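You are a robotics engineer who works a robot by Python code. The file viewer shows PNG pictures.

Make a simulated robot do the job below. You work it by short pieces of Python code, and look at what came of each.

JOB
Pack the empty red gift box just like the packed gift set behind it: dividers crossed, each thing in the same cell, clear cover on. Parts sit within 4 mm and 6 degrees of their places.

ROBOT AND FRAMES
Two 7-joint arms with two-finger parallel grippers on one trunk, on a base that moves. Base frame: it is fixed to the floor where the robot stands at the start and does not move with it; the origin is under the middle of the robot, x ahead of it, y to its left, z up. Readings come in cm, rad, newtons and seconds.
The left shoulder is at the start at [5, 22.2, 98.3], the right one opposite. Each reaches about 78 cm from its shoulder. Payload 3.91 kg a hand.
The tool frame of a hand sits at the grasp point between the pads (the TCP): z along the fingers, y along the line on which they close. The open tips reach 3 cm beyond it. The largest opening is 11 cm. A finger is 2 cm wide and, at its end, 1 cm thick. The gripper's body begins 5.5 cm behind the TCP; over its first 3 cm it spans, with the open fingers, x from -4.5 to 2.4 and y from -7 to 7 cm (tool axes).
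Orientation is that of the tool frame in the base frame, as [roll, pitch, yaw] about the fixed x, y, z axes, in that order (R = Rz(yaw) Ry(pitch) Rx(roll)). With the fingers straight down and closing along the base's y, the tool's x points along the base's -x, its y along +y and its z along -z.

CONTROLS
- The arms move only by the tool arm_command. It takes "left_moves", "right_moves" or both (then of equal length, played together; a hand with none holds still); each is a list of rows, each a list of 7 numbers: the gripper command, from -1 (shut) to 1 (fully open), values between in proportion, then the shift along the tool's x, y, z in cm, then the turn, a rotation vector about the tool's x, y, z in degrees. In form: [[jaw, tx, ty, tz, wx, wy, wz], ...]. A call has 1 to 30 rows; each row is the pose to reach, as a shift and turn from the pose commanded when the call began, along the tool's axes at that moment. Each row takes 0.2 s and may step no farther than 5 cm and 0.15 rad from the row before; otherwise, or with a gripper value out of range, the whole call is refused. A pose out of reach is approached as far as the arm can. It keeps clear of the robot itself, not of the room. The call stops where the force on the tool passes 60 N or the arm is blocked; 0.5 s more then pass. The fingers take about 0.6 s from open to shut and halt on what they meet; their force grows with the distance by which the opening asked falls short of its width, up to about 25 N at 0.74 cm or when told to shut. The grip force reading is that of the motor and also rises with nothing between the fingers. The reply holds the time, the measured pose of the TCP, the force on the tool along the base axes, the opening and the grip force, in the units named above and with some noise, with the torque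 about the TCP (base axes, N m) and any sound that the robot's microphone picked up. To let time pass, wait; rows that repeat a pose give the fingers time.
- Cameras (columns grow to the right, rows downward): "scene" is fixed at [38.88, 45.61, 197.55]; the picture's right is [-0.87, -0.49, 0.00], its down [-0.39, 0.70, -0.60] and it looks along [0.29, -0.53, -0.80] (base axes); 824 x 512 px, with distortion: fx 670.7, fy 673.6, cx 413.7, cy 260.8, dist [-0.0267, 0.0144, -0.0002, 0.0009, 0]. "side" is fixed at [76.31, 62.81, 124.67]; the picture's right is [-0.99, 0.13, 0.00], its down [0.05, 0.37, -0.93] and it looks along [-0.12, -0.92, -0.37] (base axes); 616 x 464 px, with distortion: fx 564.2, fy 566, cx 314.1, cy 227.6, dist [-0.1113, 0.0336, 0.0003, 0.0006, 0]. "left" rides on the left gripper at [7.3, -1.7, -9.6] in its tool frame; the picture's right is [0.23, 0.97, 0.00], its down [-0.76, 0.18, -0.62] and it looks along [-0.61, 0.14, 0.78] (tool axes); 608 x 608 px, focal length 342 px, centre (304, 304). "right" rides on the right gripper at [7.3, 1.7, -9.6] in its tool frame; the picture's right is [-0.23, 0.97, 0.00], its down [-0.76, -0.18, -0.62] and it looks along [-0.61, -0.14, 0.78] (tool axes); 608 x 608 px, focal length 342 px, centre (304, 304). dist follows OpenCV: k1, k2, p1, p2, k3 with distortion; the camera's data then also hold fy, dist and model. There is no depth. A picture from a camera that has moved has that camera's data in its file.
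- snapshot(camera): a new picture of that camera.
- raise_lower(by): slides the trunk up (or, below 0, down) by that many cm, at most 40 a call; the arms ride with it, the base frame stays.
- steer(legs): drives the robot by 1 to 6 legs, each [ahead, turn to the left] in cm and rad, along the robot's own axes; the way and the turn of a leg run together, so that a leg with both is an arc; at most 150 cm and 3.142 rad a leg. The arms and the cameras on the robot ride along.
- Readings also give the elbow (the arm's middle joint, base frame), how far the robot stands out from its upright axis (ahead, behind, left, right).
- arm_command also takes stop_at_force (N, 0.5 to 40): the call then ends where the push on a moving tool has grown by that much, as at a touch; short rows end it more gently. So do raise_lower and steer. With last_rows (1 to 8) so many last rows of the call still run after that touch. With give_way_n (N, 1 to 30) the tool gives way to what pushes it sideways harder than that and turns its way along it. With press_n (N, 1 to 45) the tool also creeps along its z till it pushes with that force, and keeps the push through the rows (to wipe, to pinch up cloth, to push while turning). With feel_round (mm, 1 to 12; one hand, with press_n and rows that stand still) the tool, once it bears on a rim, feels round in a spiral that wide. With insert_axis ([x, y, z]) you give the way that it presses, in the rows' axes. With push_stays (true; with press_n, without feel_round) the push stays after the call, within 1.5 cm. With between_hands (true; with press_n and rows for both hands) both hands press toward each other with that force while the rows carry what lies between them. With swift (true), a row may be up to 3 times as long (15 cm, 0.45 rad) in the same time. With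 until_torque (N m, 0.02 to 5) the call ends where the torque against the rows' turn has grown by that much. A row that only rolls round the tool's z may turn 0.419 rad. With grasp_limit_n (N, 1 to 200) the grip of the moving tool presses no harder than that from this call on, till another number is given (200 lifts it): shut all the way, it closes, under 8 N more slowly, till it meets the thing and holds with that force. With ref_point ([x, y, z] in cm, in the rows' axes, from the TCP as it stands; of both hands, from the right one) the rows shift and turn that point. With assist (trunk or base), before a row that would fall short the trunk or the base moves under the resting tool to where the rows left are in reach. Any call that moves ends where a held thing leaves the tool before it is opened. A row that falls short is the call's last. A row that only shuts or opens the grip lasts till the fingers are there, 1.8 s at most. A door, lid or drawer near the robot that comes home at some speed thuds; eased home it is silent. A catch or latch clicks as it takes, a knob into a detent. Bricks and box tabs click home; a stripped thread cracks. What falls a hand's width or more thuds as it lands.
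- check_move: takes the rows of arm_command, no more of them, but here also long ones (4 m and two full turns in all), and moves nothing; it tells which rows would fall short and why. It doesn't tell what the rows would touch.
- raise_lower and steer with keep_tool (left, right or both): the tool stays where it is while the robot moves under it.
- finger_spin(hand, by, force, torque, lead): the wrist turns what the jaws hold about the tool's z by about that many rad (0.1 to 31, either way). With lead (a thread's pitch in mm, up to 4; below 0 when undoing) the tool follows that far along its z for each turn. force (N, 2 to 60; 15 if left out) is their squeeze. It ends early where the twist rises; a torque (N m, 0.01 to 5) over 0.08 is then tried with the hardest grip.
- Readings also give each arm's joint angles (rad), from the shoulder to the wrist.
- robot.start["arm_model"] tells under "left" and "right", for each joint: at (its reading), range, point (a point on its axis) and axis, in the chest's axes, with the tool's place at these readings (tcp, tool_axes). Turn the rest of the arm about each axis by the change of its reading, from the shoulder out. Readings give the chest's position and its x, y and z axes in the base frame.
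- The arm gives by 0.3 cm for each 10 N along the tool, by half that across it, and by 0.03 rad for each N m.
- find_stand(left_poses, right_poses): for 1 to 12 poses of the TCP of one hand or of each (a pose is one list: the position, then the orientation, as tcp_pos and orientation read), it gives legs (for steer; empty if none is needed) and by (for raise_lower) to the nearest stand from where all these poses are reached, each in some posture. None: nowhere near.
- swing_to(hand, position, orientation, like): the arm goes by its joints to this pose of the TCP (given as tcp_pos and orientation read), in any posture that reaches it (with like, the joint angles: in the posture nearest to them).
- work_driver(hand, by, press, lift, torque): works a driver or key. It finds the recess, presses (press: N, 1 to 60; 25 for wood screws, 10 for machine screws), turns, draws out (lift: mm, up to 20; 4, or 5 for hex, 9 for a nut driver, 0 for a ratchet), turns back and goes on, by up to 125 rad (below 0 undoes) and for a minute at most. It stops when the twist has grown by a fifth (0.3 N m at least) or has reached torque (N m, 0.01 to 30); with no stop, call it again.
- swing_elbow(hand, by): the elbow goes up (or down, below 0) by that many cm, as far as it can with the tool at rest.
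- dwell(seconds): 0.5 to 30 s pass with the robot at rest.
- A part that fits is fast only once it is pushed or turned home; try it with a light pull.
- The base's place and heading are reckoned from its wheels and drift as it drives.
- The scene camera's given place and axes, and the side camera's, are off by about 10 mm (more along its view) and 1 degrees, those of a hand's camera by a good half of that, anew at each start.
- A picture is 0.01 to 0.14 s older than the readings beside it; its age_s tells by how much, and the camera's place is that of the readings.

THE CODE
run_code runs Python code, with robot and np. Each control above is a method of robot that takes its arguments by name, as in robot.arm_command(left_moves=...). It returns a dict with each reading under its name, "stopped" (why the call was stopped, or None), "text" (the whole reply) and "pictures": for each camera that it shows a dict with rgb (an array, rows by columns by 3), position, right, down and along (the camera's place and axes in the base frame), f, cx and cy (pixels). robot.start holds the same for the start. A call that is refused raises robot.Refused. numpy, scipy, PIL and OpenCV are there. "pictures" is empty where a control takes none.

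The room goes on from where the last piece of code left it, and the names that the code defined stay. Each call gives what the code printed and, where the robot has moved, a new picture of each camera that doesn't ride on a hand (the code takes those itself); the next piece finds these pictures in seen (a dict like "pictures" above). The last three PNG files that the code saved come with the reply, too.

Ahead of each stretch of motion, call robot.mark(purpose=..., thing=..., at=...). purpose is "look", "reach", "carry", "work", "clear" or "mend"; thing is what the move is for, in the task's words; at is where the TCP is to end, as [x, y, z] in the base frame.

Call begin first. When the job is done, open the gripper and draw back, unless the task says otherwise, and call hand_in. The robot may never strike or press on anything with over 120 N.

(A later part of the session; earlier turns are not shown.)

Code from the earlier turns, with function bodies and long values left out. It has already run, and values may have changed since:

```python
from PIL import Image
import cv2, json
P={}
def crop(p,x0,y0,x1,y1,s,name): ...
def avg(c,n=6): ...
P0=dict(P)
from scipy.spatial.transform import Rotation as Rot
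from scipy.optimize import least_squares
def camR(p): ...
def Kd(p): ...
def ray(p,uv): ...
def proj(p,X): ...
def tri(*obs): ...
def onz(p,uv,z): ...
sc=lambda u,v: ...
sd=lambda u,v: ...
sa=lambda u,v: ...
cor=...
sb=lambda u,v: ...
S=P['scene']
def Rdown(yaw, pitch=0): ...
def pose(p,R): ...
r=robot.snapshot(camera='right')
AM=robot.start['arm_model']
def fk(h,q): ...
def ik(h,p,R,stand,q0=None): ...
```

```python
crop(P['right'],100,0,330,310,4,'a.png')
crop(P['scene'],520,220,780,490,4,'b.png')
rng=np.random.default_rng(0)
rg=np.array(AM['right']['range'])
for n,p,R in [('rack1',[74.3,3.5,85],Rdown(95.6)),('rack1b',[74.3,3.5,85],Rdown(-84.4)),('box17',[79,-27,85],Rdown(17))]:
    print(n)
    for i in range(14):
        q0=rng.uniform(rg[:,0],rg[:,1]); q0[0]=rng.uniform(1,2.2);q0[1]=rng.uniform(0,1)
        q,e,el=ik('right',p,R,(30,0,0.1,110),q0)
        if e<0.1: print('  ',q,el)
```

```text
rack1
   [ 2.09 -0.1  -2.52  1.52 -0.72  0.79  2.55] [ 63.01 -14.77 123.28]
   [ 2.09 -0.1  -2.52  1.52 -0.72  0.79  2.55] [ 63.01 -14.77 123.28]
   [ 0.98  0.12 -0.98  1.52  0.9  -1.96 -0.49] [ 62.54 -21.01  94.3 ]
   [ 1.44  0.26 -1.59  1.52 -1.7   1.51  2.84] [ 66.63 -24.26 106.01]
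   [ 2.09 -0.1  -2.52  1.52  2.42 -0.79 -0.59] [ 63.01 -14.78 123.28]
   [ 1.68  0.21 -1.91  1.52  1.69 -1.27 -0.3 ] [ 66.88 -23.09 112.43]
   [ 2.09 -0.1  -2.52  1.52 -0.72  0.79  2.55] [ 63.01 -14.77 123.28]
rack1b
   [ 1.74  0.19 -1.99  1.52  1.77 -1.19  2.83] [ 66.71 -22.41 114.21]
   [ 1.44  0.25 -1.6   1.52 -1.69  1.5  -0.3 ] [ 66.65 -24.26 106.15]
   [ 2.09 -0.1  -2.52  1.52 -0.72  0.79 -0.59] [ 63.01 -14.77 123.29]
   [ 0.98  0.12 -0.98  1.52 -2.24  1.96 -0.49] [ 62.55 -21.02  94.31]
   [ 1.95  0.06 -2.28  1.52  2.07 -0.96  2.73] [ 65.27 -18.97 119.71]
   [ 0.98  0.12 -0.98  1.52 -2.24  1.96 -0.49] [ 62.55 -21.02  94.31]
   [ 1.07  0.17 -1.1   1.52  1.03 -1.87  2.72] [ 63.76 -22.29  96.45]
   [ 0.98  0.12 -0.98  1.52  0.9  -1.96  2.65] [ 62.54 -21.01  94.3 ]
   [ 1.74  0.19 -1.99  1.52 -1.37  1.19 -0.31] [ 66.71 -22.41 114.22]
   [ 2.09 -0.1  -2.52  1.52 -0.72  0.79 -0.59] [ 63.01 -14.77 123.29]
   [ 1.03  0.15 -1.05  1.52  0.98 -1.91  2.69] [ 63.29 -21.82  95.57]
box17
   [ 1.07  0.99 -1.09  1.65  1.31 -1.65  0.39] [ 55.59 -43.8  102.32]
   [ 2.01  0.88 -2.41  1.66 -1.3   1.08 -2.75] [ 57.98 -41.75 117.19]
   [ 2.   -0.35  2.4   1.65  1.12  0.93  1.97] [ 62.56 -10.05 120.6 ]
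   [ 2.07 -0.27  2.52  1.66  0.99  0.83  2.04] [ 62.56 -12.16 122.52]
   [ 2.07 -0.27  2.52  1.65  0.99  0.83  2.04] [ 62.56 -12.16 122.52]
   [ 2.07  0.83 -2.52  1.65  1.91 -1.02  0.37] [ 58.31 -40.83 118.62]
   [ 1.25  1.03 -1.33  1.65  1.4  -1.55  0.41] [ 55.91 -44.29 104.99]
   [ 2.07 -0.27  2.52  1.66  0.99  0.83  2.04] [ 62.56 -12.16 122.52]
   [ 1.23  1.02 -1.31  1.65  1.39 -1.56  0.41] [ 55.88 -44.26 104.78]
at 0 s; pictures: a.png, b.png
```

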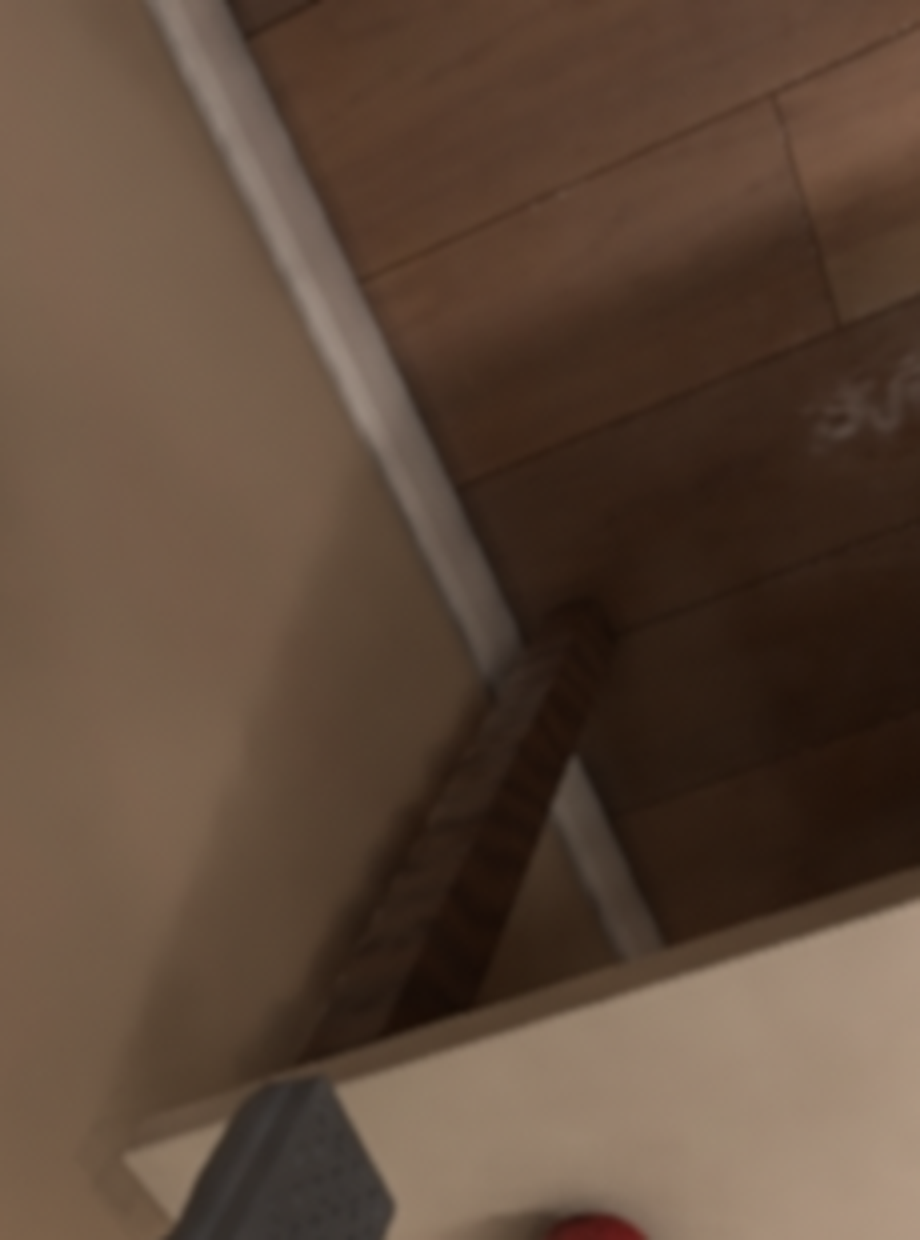

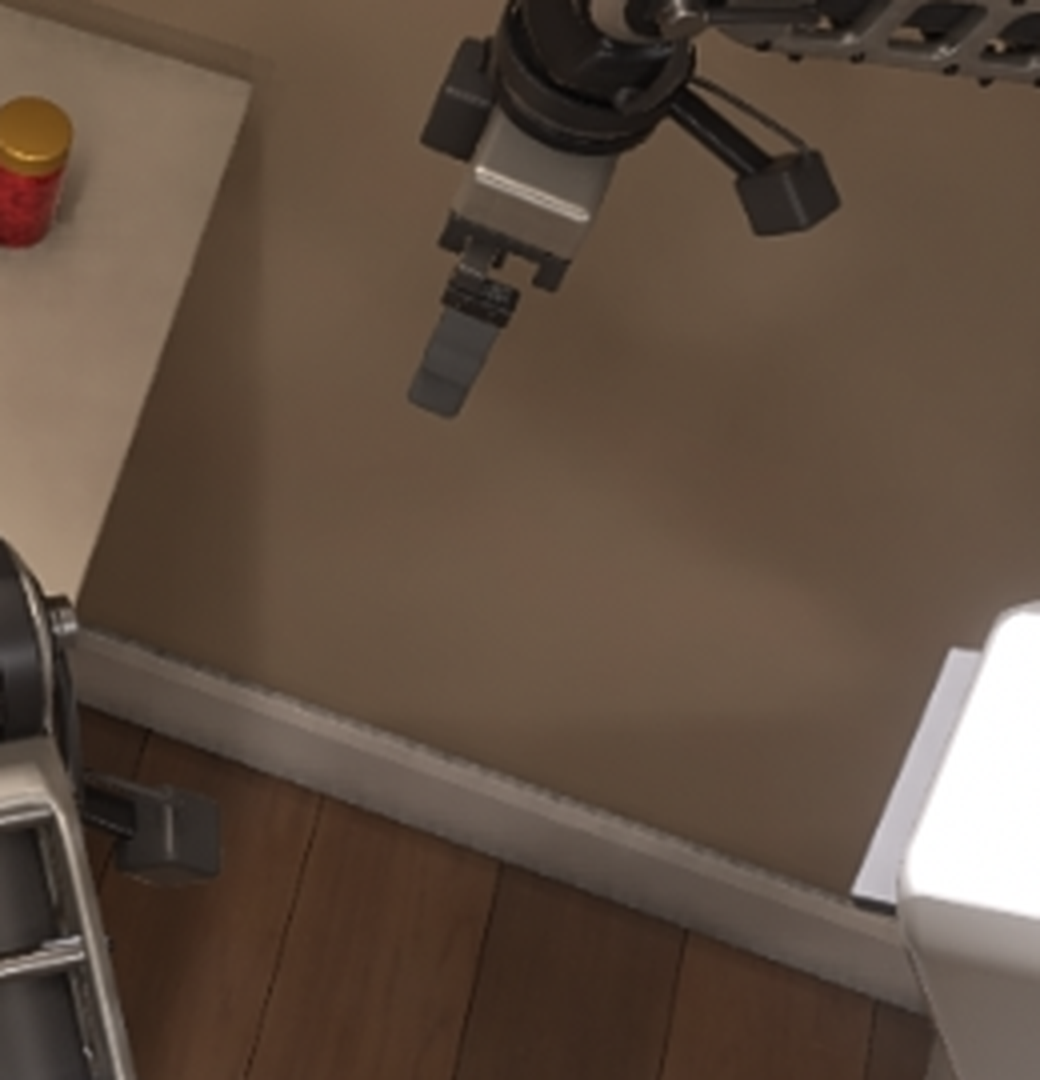

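```python
for uv in [(248,38),(360,280),(462,487),(665,940)]: print(onz(P['right'],(100+uv[0]/4,uv[1]/4),0))
for uv in [(148,728),(500,860),(920,1013)]: print(onz(P['scene'],(520+uv[0]/4,220+uv[1]/4),0))
print(onz(P['right'],(100+123/4,1157/4),78),onz(P['right'],(100+920/4,905/4),78))
print(onz(P['left'],(200,67),78),onz(P['left'],(600,131),78))
# explore postures with the elbow kept inboard
def ik2(h,p,R,stand,q0,w=0.05):
    return ik(h,p,R,stand,np.array(q0))
for stand in [(30,1.5,0.1,110),(30,1.5,0.1,104)]:
    print(stand);q=np.array([1.7,0.2,-1.9,1.5,-1.4,1.2,-0.3])
    for n,p,R in [('rack1',[74.3,3.5,85],Rdown(-84.4)),('rack1up',[74.3,3.5,98],Rdown(-84.4)),('boxy',[79,-27,85],Rdown(-73)),('rack2',[80.3,4,85],Rdown(-84.4)),('boxx',[79,-27,85],Rdown(17)),('jar',[59.7,-42,87],Rdown(-10)),('jig',[91.4,-4,89],Rdown(17,0)),('jig10',[91.4,-4,89],Rdown(17,10)),('rose',[74.3,-43,91],Rdown(0)),('ton20',[96,-43,91],Rdown(-15,20)),('ton30',[96,-43,91],Rdown(-15,30)),('cov',[65,-11,94],Rdown(7)),('covup',[79,-27,108],Rdown(17))]:
        q,e,el=ik('right',p,R,stand,q);print(n,q,round(e,2),el)
```

```text
[ 16.63 -62.08   0.  ]
[ 30.41 -60.6    0.  ]
[ 44.47 -58.63  -0.  ]
[ 84.98 -54.78   0.  ]
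[ 44.41 -58.25   0.  ]
[ 16.36 -61.16   0.  ]
[-14.99 -64.75   0.  ]
[ 51.99 -57.82  78.  ] [ 48.89 -28.14  78.  ]
[44.99 -1.71 78.  ] [40.99 40.86 78.  ]
(30, 1.5, 0.1, 110)
rack1 [ 1.71  0.25 -1.95  1.56 -1.42  1.23 -0.31] 0.0 [ 66.71 -22.74 113.35]
rack1up [ 1.92  0.28 -1.8   1.56 -1.23  1.46 -0.35] 0.0 [ 65.2  -23.78 119.57]
boxy [ 1.77  1.03 -2.03  1.64 -1.49  1.27 -1.18] 0.0 [ 56.36 -42.83 112.4 ]
rack2 [ 1.65  0.17 -1.92  1.26 -1.38  1.28 -0.53] 0.0 [ 66.96 -20.4  111.78]
boxx [ 1.73  1.03 -1.99  1.64 -1.51  1.29 -2.75] 0.0 [ 56.27 -42.96 111.89]
jar [ 1.69  1.92 -1.81  2.14 -1.67  1.49 -2.64] 0.0 [ 31.92 -49.43 108.53]
jig [ 1.56  0.14 -1.65  0.67 -1.51  1.51 -2.81] 0.0 [ 67.01 -19.36 109.58]
jig10 [ 1.57  0.3  -1.66  1.   -1.61  1.34 -2.63] 0.0 [ 66.75 -24.13 109.77]
rose [ 1.63  1.44 -1.63  1.6  -1.56  1.56 -2.88] 0.0 [ 45.98 -48.61 110.21]
ton20 [ 1.56  0.81 -1.6   0.66 -1.62  1.2  -2.91] 0.0 [ 61.06 -38.   109.69]
ton30 [ 1.54  0.96 -1.62  0.97 -1.75  1.02 -2.71] 0.0 [ 58.03 -41.44 109.36]
cov [ 1.78  0.87 -1.69  2.23 -1.44  1.52 -1.81] 0.0 [ 59.62 -39.35 114.08]
covup [ 1.98  0.98 -1.59  1.5  -1.36  1.91 -2.79] 0.0 [ 56.29 -41.87 117.16]
(30, 1.5, 0.1, 104)
rack1 [ 1.81  0.27 -1.88  1.58 -1.34  1.33 -0.32] 0.0 [ 66.14 -23.45 110.35]
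rack1up [ 2.01  0.27 -1.73  1.48 -1.15  1.57 -0.39] 0.0 [ 64.25 -23.55 116.08]
boxy [ 1.86  1.05 -1.96  1.67 -1.44  1.42 -1.19] 0.0 [ 55.51 -43.32 107.94]
rack2 [ 1.75  0.19 -1.85  1.28 -1.33  1.39 -0.53] 0.0 [ 66.63 -20.98 108.74]
boxx [ 1.81  1.06 -1.89  1.67 -1.46  1.45 -2.76] 0.0 [ 55.49 -43.44 107.24]
jar [ 1.82  1.92 -1.68  2.15 -1.57  1.72 -2.63] 0.0 [ 32.12 -49.41 101.74]
jig [ 1.65  0.14 -1.61  0.66 -1.5   1.62 -2.81] 0.0 [ 66.91 -19.21 106.42]
jig10 [ 1.66  0.3  -1.6   0.99 -1.58  1.46 -2.64] 0.0 [ 66.65 -24.09 106.41]
rose [ 1.74  1.42 -1.56  1.58 -1.54  1.74 -2.88] 0.0 [ 46.38 -48.46 105.06]
ton20 [ 1.67  0.8  -1.57  0.64 -1.66  1.32 -2.93] 0.0 [ 61.21 -37.66 106.13]
ton30 [ 1.65  0.96 -1.57  0.96 -1.76  1.15 -2.75] 0.0 [ 58.04 -41.4  105.38]
cov [ 1.92  0.86 -1.62  2.18 -1.26  1.62 -1.84] 0.0 [ 59.01 -39.18 111.07]
covup [ 2.19  0.89 -1.75  1.35 -1.25  1.96 -2.85] 0.0 [ 55.99 -40.17 115.57]
at 0 s; pictures: none, as the robot has not moved
```

```python
for p in [[-120,0,90],[0,130,90],[100,0,90],[105,0,90],[110,0,90],[120,0,90]]:
    try: print(p,robot.find_stand(right_poses=[pose(p,Rdown(0,20))])['text'].replace('\n',' '))
    except Exception as e: print(p,e)
stand=(30,1.5,0.1,108)
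q1,e,el=ik('right',[74.3,6,102],Rdown(-84.4),stand,np.array([1.8,0.25,-1.9,1.5,-1.3,1.3,-0.3]));print(q1,e)
q0=np.array(AM['right']['at']);B=Rot.from_euler('z',0.1).as_matrix();o=np.array([30,1.5,108])
for t in np.linspace(0,1,9):
    a,b,pts=fk('right',q0+(q1-q0)*t);print(round(t,2),B@a+o,B@b[:,2],B@pts[3]+o,B@pts[5]+o)
```

```text
[-120, 0, 90] legs: [[0.0, -0.166], [-91.24, 0.0], [0.0, 0.166]] by: 0.0
[0, 130, 90] legs: [[0.0, -1.311], [-116.43, 0.0], [0.0, 1.311]] by: 0.0
[100, 0, 90] legs: [[0.0, 0.321], [23.72, 0.0], [0.0, 0.726]] by: 10.0
[105, 0, 90] legs: [[0.0, -0.244], [30.92, 0.0], [0.0, 1.815]] by: -10.0
[110, 0, 90] legs: [[0.0, -0.244], [30.92, 0.0], [0.0, 1.815]] by: -10.0
[120, 0, 90] legs: None by: None
[ 2.01  0.19 -1.74  1.41 -1.13  1.56 -0.39] 5.671888647356556e-05
0.0 [ 69.4  -23.35 117.94] [ 0. -0. -1.] [ 46.44 -39.02 129.13] [ 69.38 -23.33 136.94]
0.12 [ 68.65 -33.67 116.76] [ 0.1   0.22 -0.97] [ 41.24 -45.11 123.75] [ 66.73 -37.86 135.19]
0.25 [ 68.73 -38.89 111.36] [ 0.15  0.45 -0.88] [ 39.64 -48.74 115.99] [ 65.83 -47.46 128.07]
0.38 [ 71.28 -37.43 104.94] [ 0.12  0.65 -0.75] [ 42.28 -49.5  108.34] [ 69.   -49.7  119.27]
0.5 [ 75.16 -29.89 100.82] [-0.    0.76 -0.65] [ 48.32 -47.38 103.28] [ 75.23 -44.25 113.26]
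0.62 [ 77.75 -18.73 100.05] [-0.17  0.74 -0.65] [ 55.77 -42.76 102.4 ] [ 80.99 -32.86 112.33]
0.75 [ 77.49  -7.31 101.09] [-0.28  0.6  -0.75] [ 62.14 -36.33 105.89] [ 82.86 -18.62 115.38]
0.88 [ 75.41   1.45 101.82] [-0.24  0.33 -0.91] [ 65.34 -28.85 112.58] [ 79.93  -4.83 119.17]
1.0 [ 74.3   6.  102. ] [ 0. -0. -1.] [ 64.32 -21.08 120.36] [ 74.29   6.   121.  ]
at 0 s; pictures: scene, side
```

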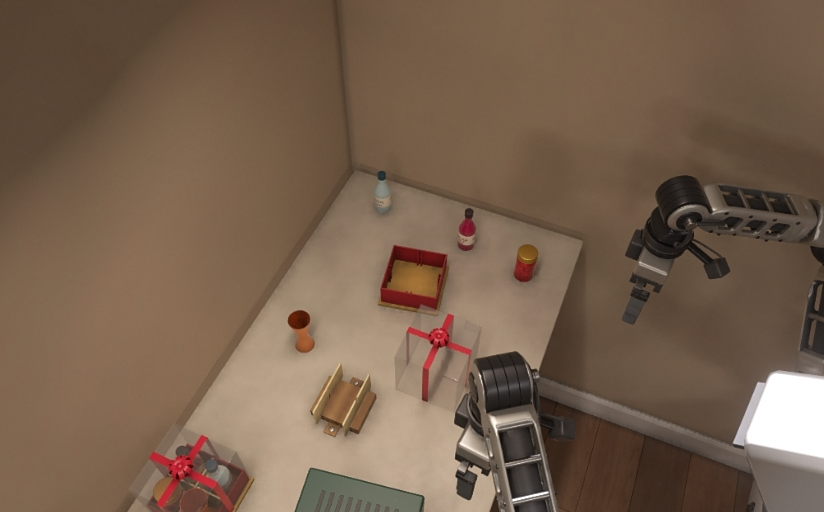

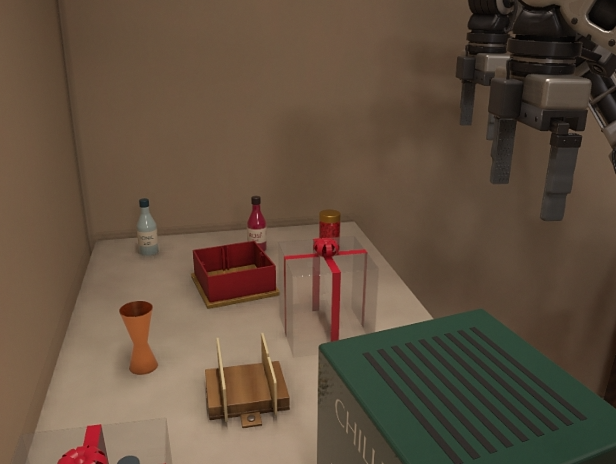

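```python
robot.mark(purpose='reach',thing='dividers',at=[74.3,3.5,85.5])
r=robot.steer(legs=[[29.3,0.1]]); print(r['text']); LAST=r
L1=avg('left');R1=avg('right')
Image.fromarray(L1['rgb']).resize((1216,1216),Image.LANCZOS).save('l.png');Image.fromarray(R1['rgb']).resize((1216,1216),Image.LANCZOS).save('r.png')
```

```text
t: 2.3
left_tcp_pos: [75.35, 15.13, 109.02]
left_orientation: [-3.141, 0.001, -3.043]
left_contact_force: [0.3, 0.9, 0.4]
left_ft_torque: [-0.01, 0.0, -0.01]
left_opening: 11.0
left_grip_force: 0.1
left_joint angles: [2.178, 0.243, -1.559, 0.993, -1.133, 2.011, -2.288]
left_elbow: [55.24, 31.16, 115.2]
right_tcp_pos: [68.43, -23.52, 108.22]
right_orientation: [-3.138, -0.001, -3.046]
right_contact_force: [-0.4, 0.4, -1.3]
right_ft_torque: [0.01, 0.0, -0.01]
right_opening: 10.99
right_grip_force: 0.1
right_joint angles: [-0.267, 2.372, 0.731, 1.614, -0.766, 1.794, -2.59]
right_elbow: [45.65, -39.04, 119.28]
trunk travel left (down, up): [-22.5, 25.7]
robot x, y, heading: [29.17, 1.21, 0.103]
stands out: [52.2, 29.3, 33.7, 49.4]
chest position: [28.97, 1.3, 98.31]
chest axes: [[0.9951, 0.0985, -0.0002], [-0.0985, 0.9951, 0.0001], [0.0002, 0.0, 1.0]]
at 2 s; pictures: scene, side, l.png, r.png
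```

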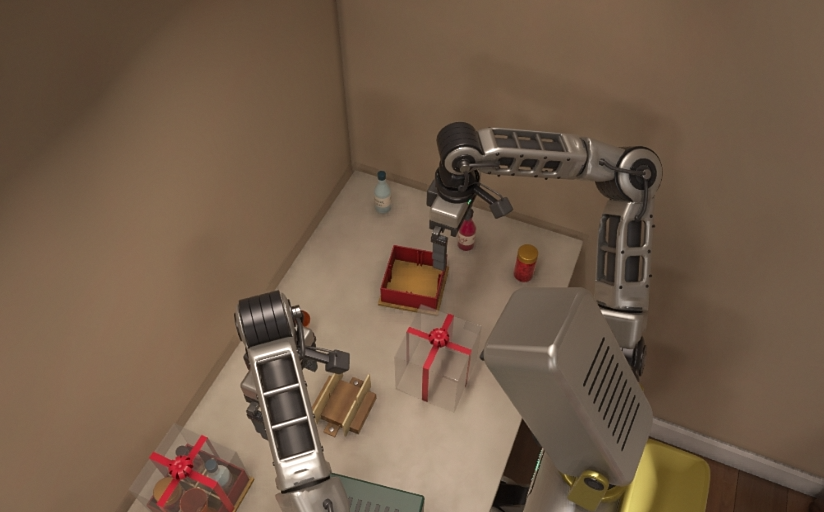

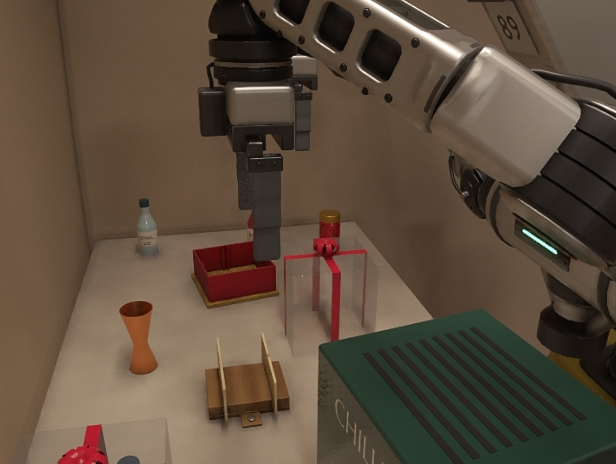

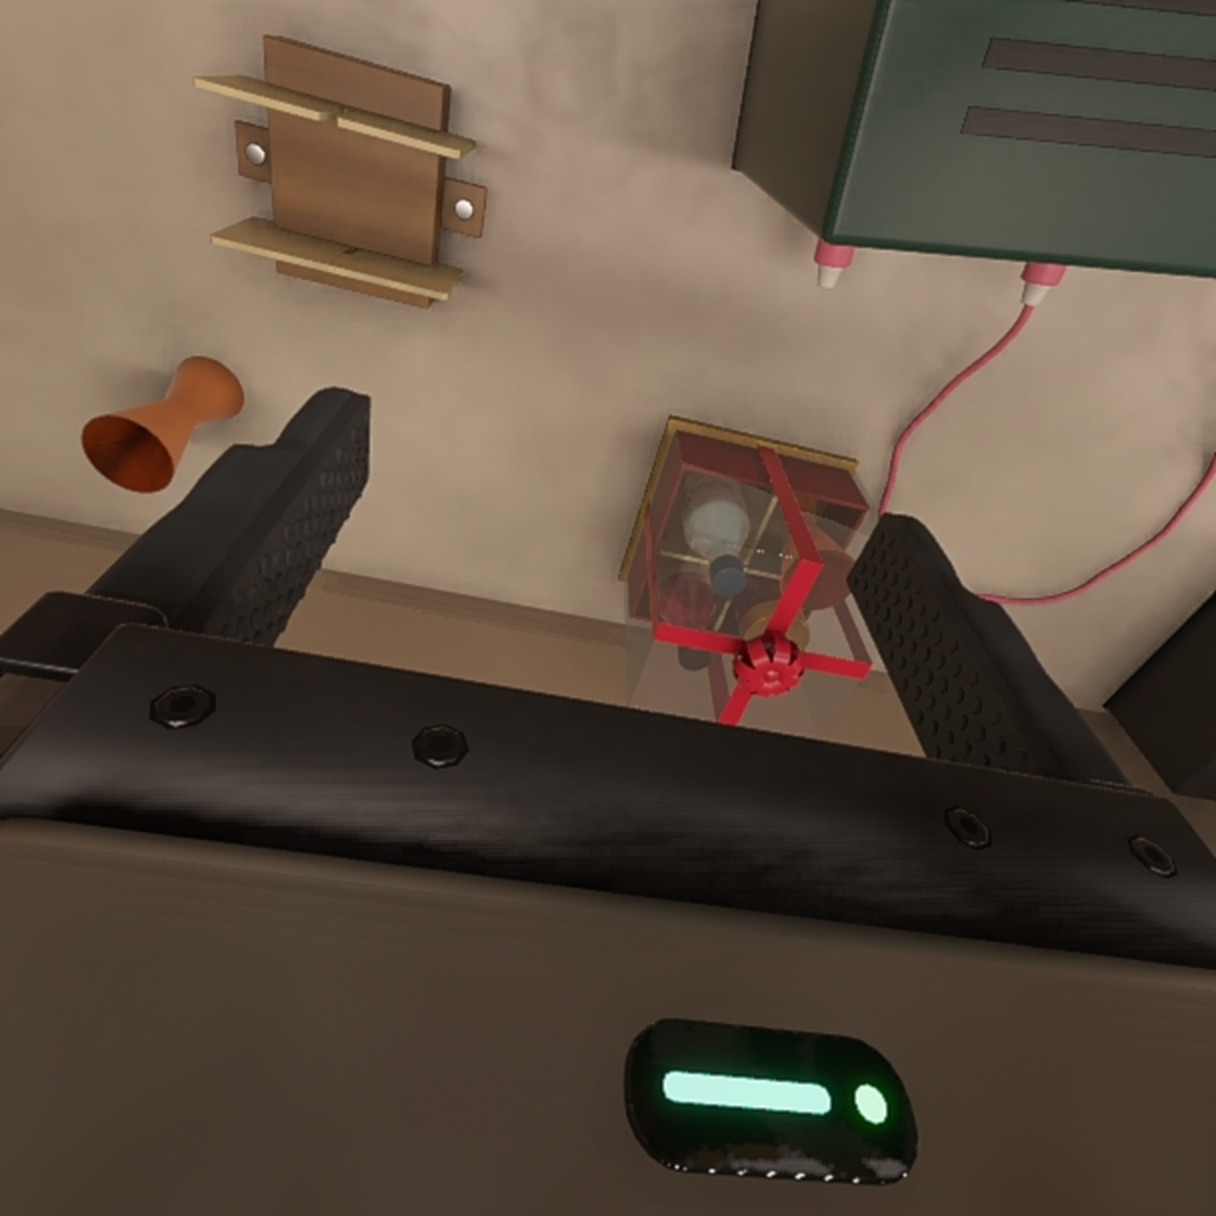

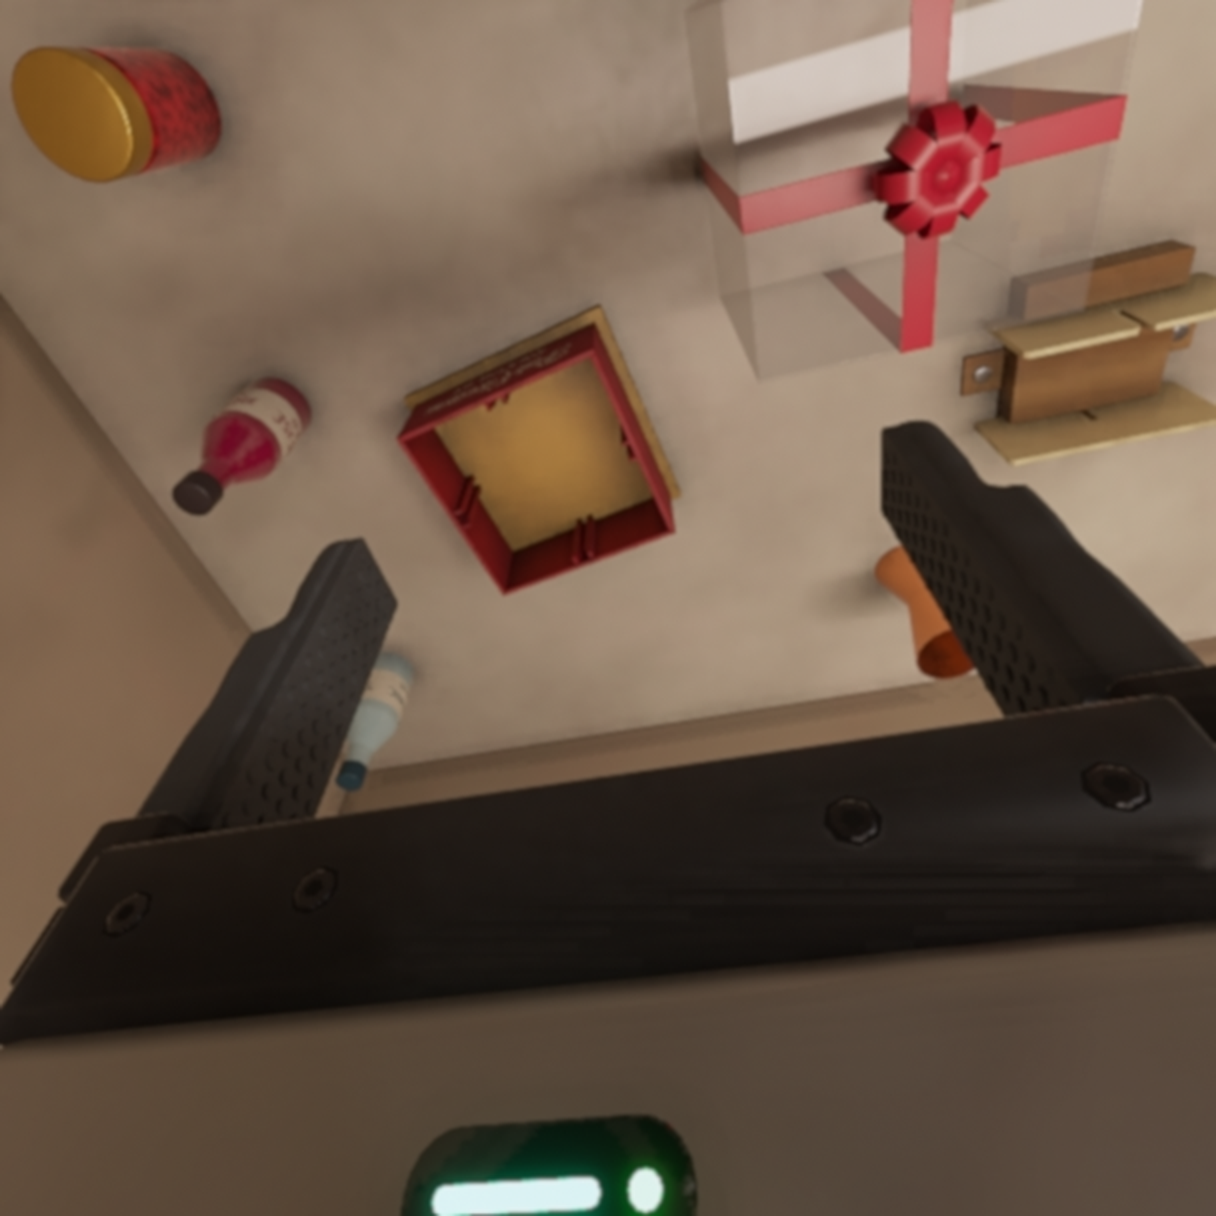

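```python
L1=avg('left',16);S1=avg('scene',16)
def crope(p,x0,y0,x1,y1,s,name,gain=1.0,gam=1.0):
    a=p['rgb'][y0:y1,x0:x1].astype(float)/255; a=np.clip(a*gain,0,1)**gam
    Image.fromarray((a*255).astype(np.uint8)).resize((int((x1-x0)*s),int((y1-y0)*s)),Image.BICUBIC).save(name)
crope(L1,300,195,450,370,8,'a.png',1.6)
crope(S1,130,420,270,512,10,'b.png',1.5)
crope(R1,180,135,360,315,7,'c.png',1.5)
```

```text
at 2 s; pictures: a.png, b.png, c.png
```

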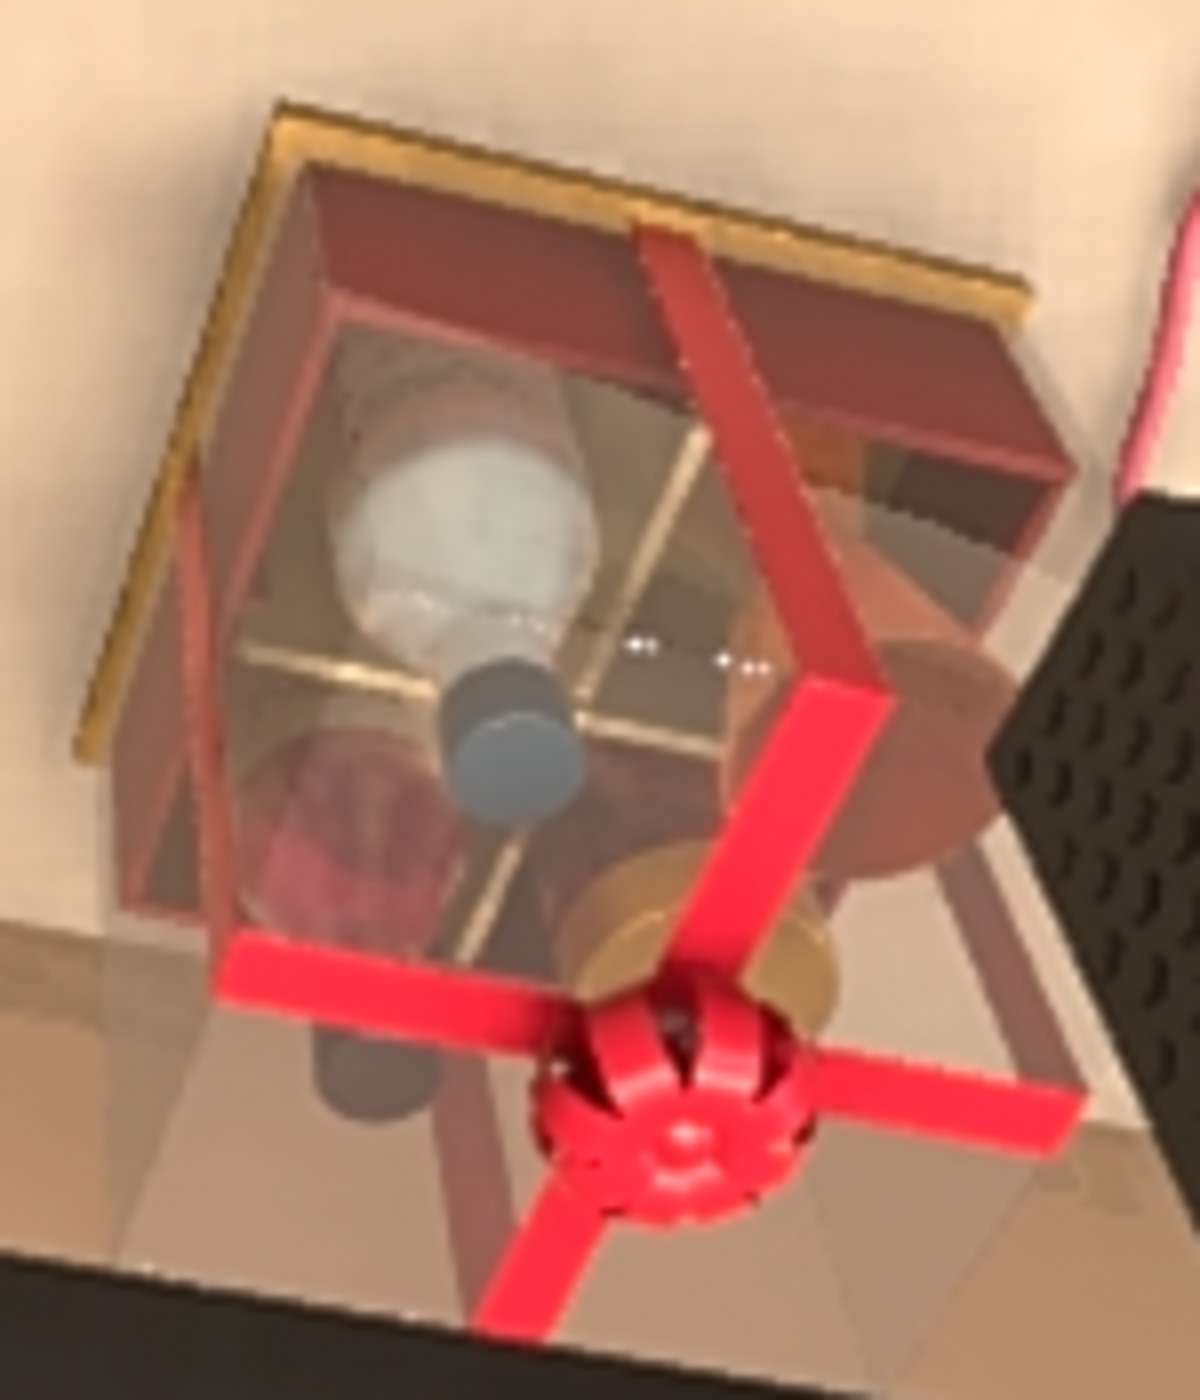

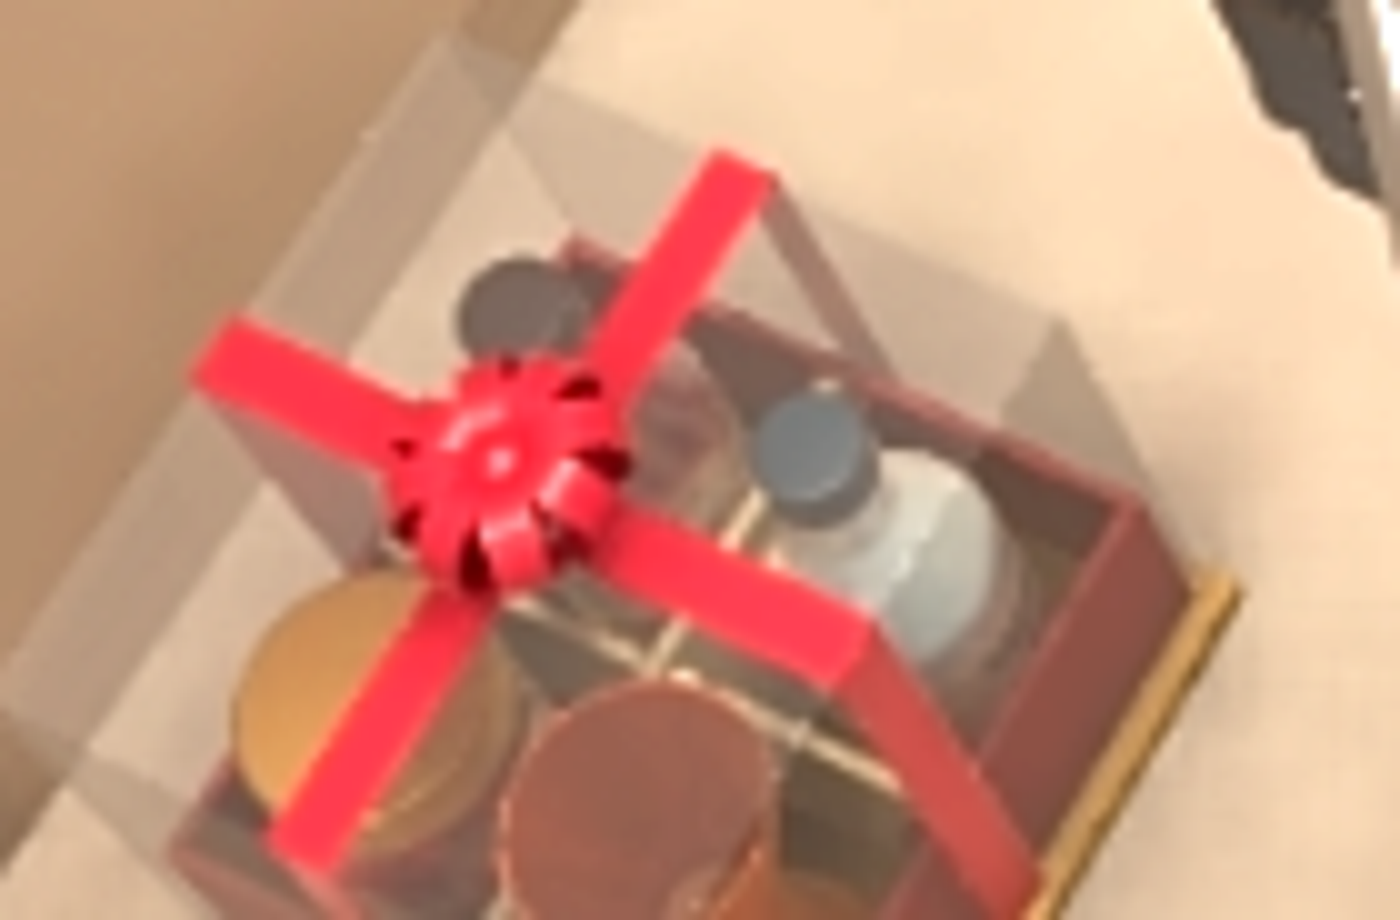

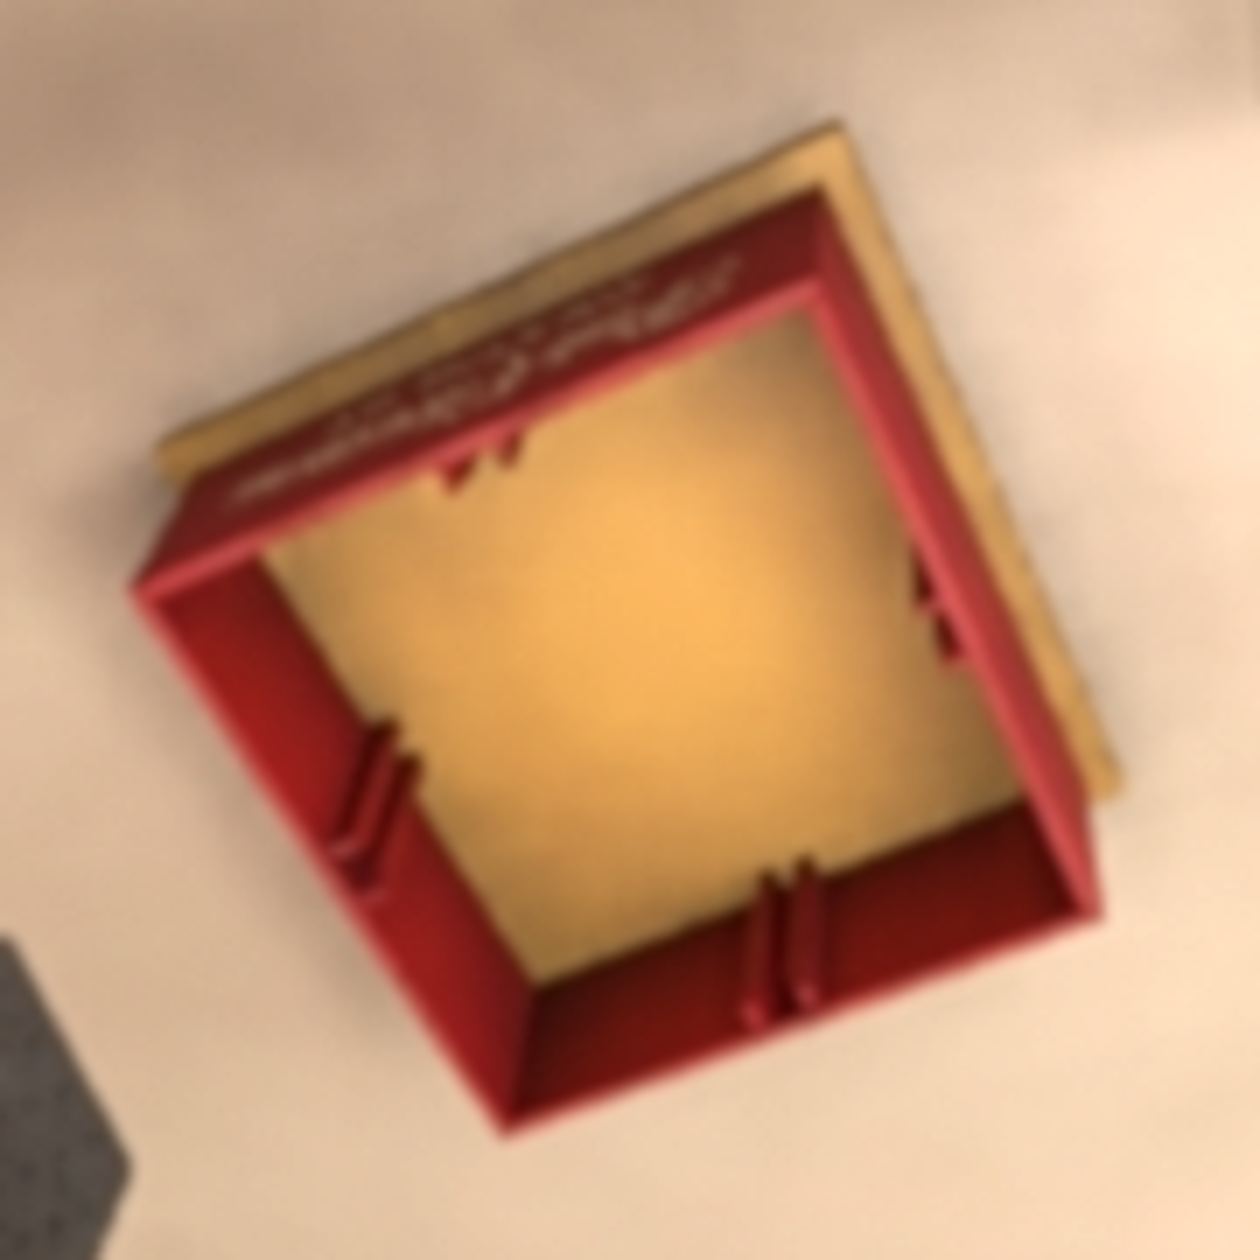

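```python
crope(P0['left'],0,225,70,325,12,'a.png',1.8)
crope(P0['right'],300,335,410,395,12,'b.png',1.8)
crope(P0['side'],0,400,220,464,6,'c.png',1.3)
```

```text
at 2 s; pictures: a.png, b.png, c.png
```

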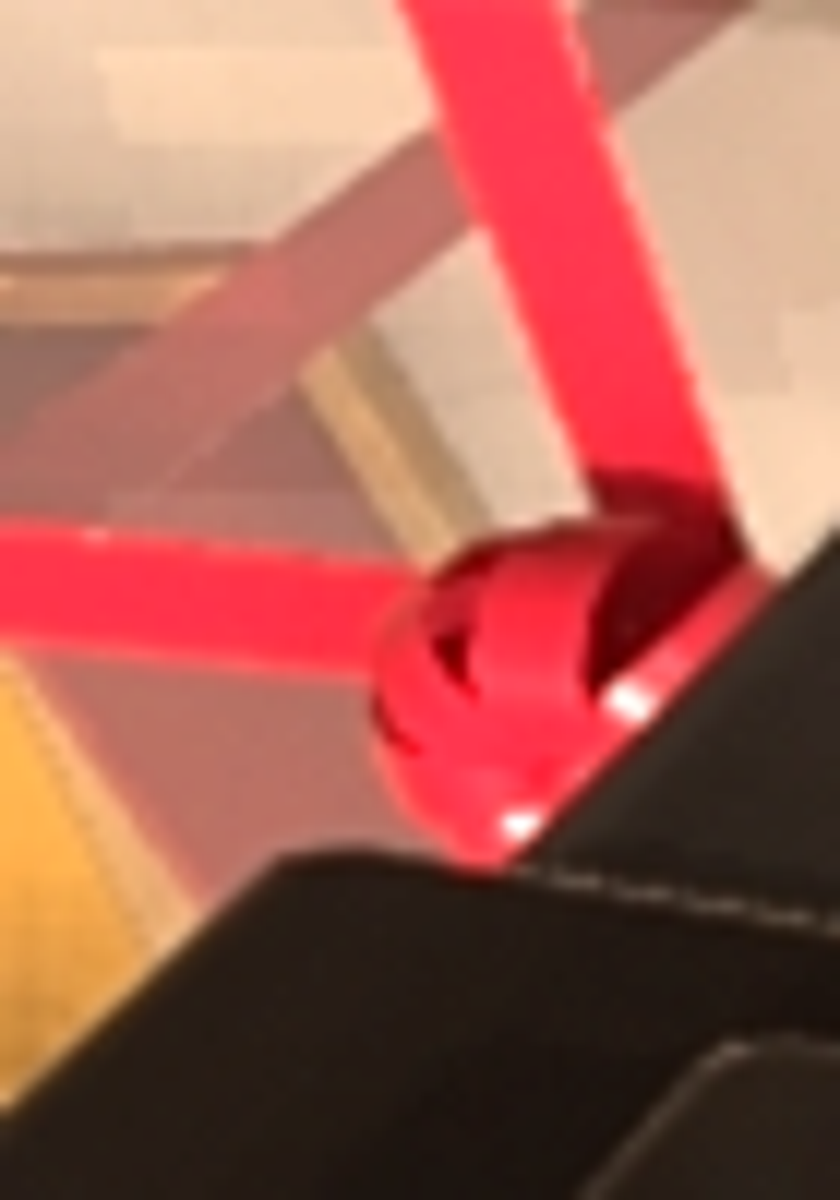

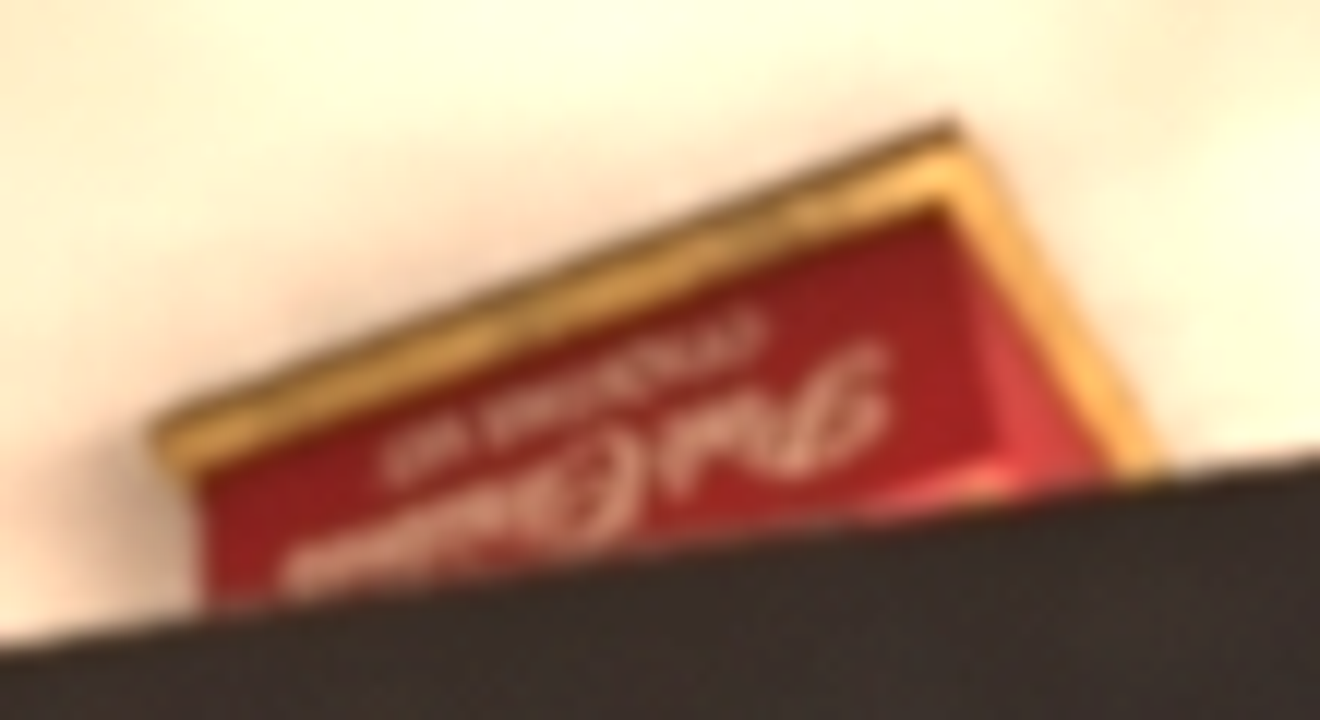

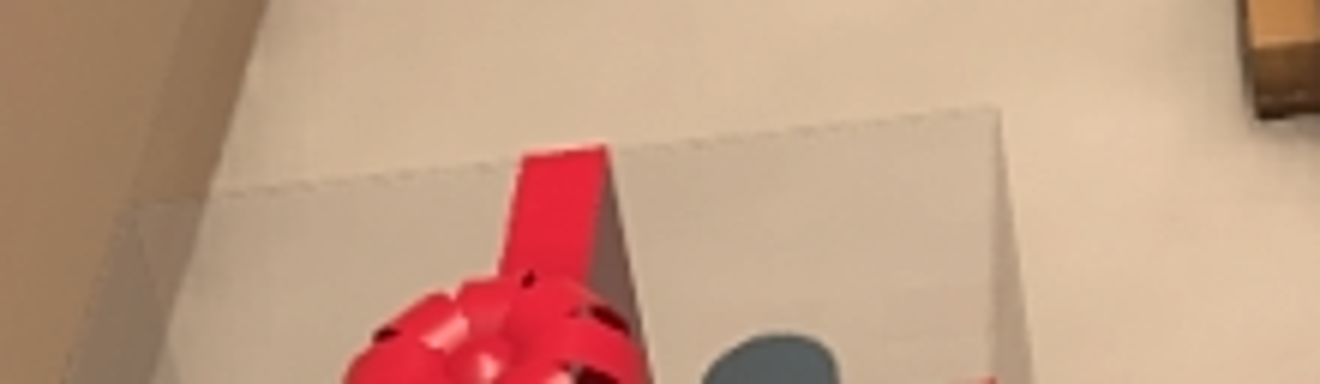

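```python
from scipy.spatial.transform import Slerp
from scipy.ndimage import gaussian_filter1d
JAW={'left':1.0,'right':1.0}
def cur(h='right'):
    return np.array(LAST[h+'_tcp_pos'],float),Rot.from_euler('xyz',LAST[h+'_orientation'])
def jw(cm): return float(np.clip(2*cm/11-1,-1,1))
def plan(h,keys,v=4.0,w=0.135,blend=2.5,hold=0,minrows=2):
    """keys: list of (pos,R or None,jaw or None); smooth rows through them"""
    p0,R0=cur(h); ps=[p0];Rs=[R0];js=[JAW[h]]
    for p,R,j in keys:
        ps.append(np.array(p,float));Rs.append(Rs[-1] if R is None else R);js.append(js[-1] if j is None else j)
    ps=np.array(ps)
    c=[max(np.linalg.norm(ps[i+1]-ps[i])/v,(Rs[i].inv()*Rs[i+1]).magnitude()/w,1e-3) for i in range(len(keys))]
    s=np.r_[0,np.cumsum(c)]; N=400; u=np.linspace(0,s[-1],N)
    X=np.c_[[np.interp(u,s,ps[:,k]) for k in range(3)]].T
    RV=np.array([(R0.inv()*r).as_rotvec() for r in Slerp(s,Rot.concatenate(Rs))(u)])
    A=np.c_[X,RV]
    if len(keys)>1 and blend>0:
        sg=blend/v/2/(s[-1]/N); pad=min(N-1,int(4*sg)+1)
        E=np.r_[2*A[0]-A[pad:0:-1],A,2*A[-1]-A[-2:-pad-2:-1]]
        A=gaussian_filter1d(E,sg,axis=0)[pad:pad+N]; A[-1]=np.r_[X[-1],RV[-1]]
    J=np.interp(u,s,js)
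    n=max(minrows,int(np.ceil(s[-1]))+1)
    wt=np.ones(n)
    if n>=3: wt[0]=0.55;wt[-1]=0.45
    f=np.cumsum(wt)/wt.sum()
    rows=[]
    for t in f:
        a=np.array([np.interp(t*s[-1],u,A[:,k]) for k in range(6)])
        rows.append([float(np.interp(t*s[-1],u,J))]+[float(x) for x in R0.inv().apply(a[:3]-p0)]+[float(x) for x in np.degrees(a[3:])])
    return rows+[rows[-1]]*hold
def show(r,h='right'):
    R=Rot.from_euler('xyz',r[h+'_orientation']).as_matrix()
    print('t',r['t'],'stop',r['stopped'],'| tcp',r[h+'_tcp_pos'],'yaw %.2f'%np.degrees(np.arctan2(-R[0,1],R[1,1])),'z',np.round(R[:,2],3).tolist(),'F',r[h+'_contact_force'],'T',r[h+'_ft_torque'],'open',r[h+'_opening'],'grip',r[h+'_grip_force'],'elbow',r[h+'_elbow'],'q',r[h+'_joint angles'])
    for l in r['text'].split('\n'):
        if not l.startswith(('t:','left_','right_','trunk travel','robot x','stands out','chest')): print('  >>',l)
def run(h,rows,**kw):
    global LAST
    r=robot.arm_command(**{h+'_moves':rows},**kw); LAST=r; JAW[h]=rows[-1][0]; show(r,h); return r
def go(keys,h='right',v=4.0,w=0.135,blend=2.5,hold=0,minrows=2,**kw):
    return run(h,plan(h,keys,v,w,blend,hold,minrows),**kw)
def chk(keys,h='right',**kw):
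    rows=plan(h,keys,**kw); print(len(rows),robot.check_move(**{h+'_moves':rows})['text'])
def big(p,name,s=2): Image.fromarray(p['rgb']).resize((p['rgb'].shape[1]*s,p['rgb'].shape[0]*s),Image.LANCZOS).save(name)
RD1=LAST
robot.mark(purpose='reach',thing='dividers',at=[74.3,3.5,85.5])
LAST=robot.raise_lower(by=10); show(LAST); show(LAST,'left'); RD2=LAST
L2=avg('left',8);R2=avg('right',8)
chk([([63,44,114],Rdown(-28,8),None)],'left')
crope(L2,280,150,440,340,7,'a.png',1.6); big(R2,'r.png')
```

```text
t 4.0 stop None | tcp [68.67, -23.77, 118.14] yaw 5.48 z [-0.001, -0.002, -1.0] F [0.5, 0.7, -0.8] T [0.01, 0.03, 0.02] open 10.99 grip 0.0 elbow [45.58, -39.27, 129.52] q [-0.267, 2.372, 0.73, 1.614, -0.766, 1.792, -2.59]
t 4.0 stop None | tcp [75.34, 15.05, 119.14] yaw 5.76 z [0.001, -0.001, -1.0] F [-0.5, -0.3, -0.1] T [-0.02, 0.02, 0.04] open 11.0 grip 0.0 elbow [55.29, 31.41, 124.97] q [2.18, 0.241, -1.562, 0.99, -1.131, 2.009, -2.29]
9 left hand would fall short: row 8, 9 (row 8: joint 6, 7 at its end (1 is at the shoulder); short by 3.6 cm and 0.07 rad; another posture of the arm reaches the last pose; with assist the robot looks for a place from which the rows are in reach)
at 4 s; pictures: scene, side, a.png, r.png
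```

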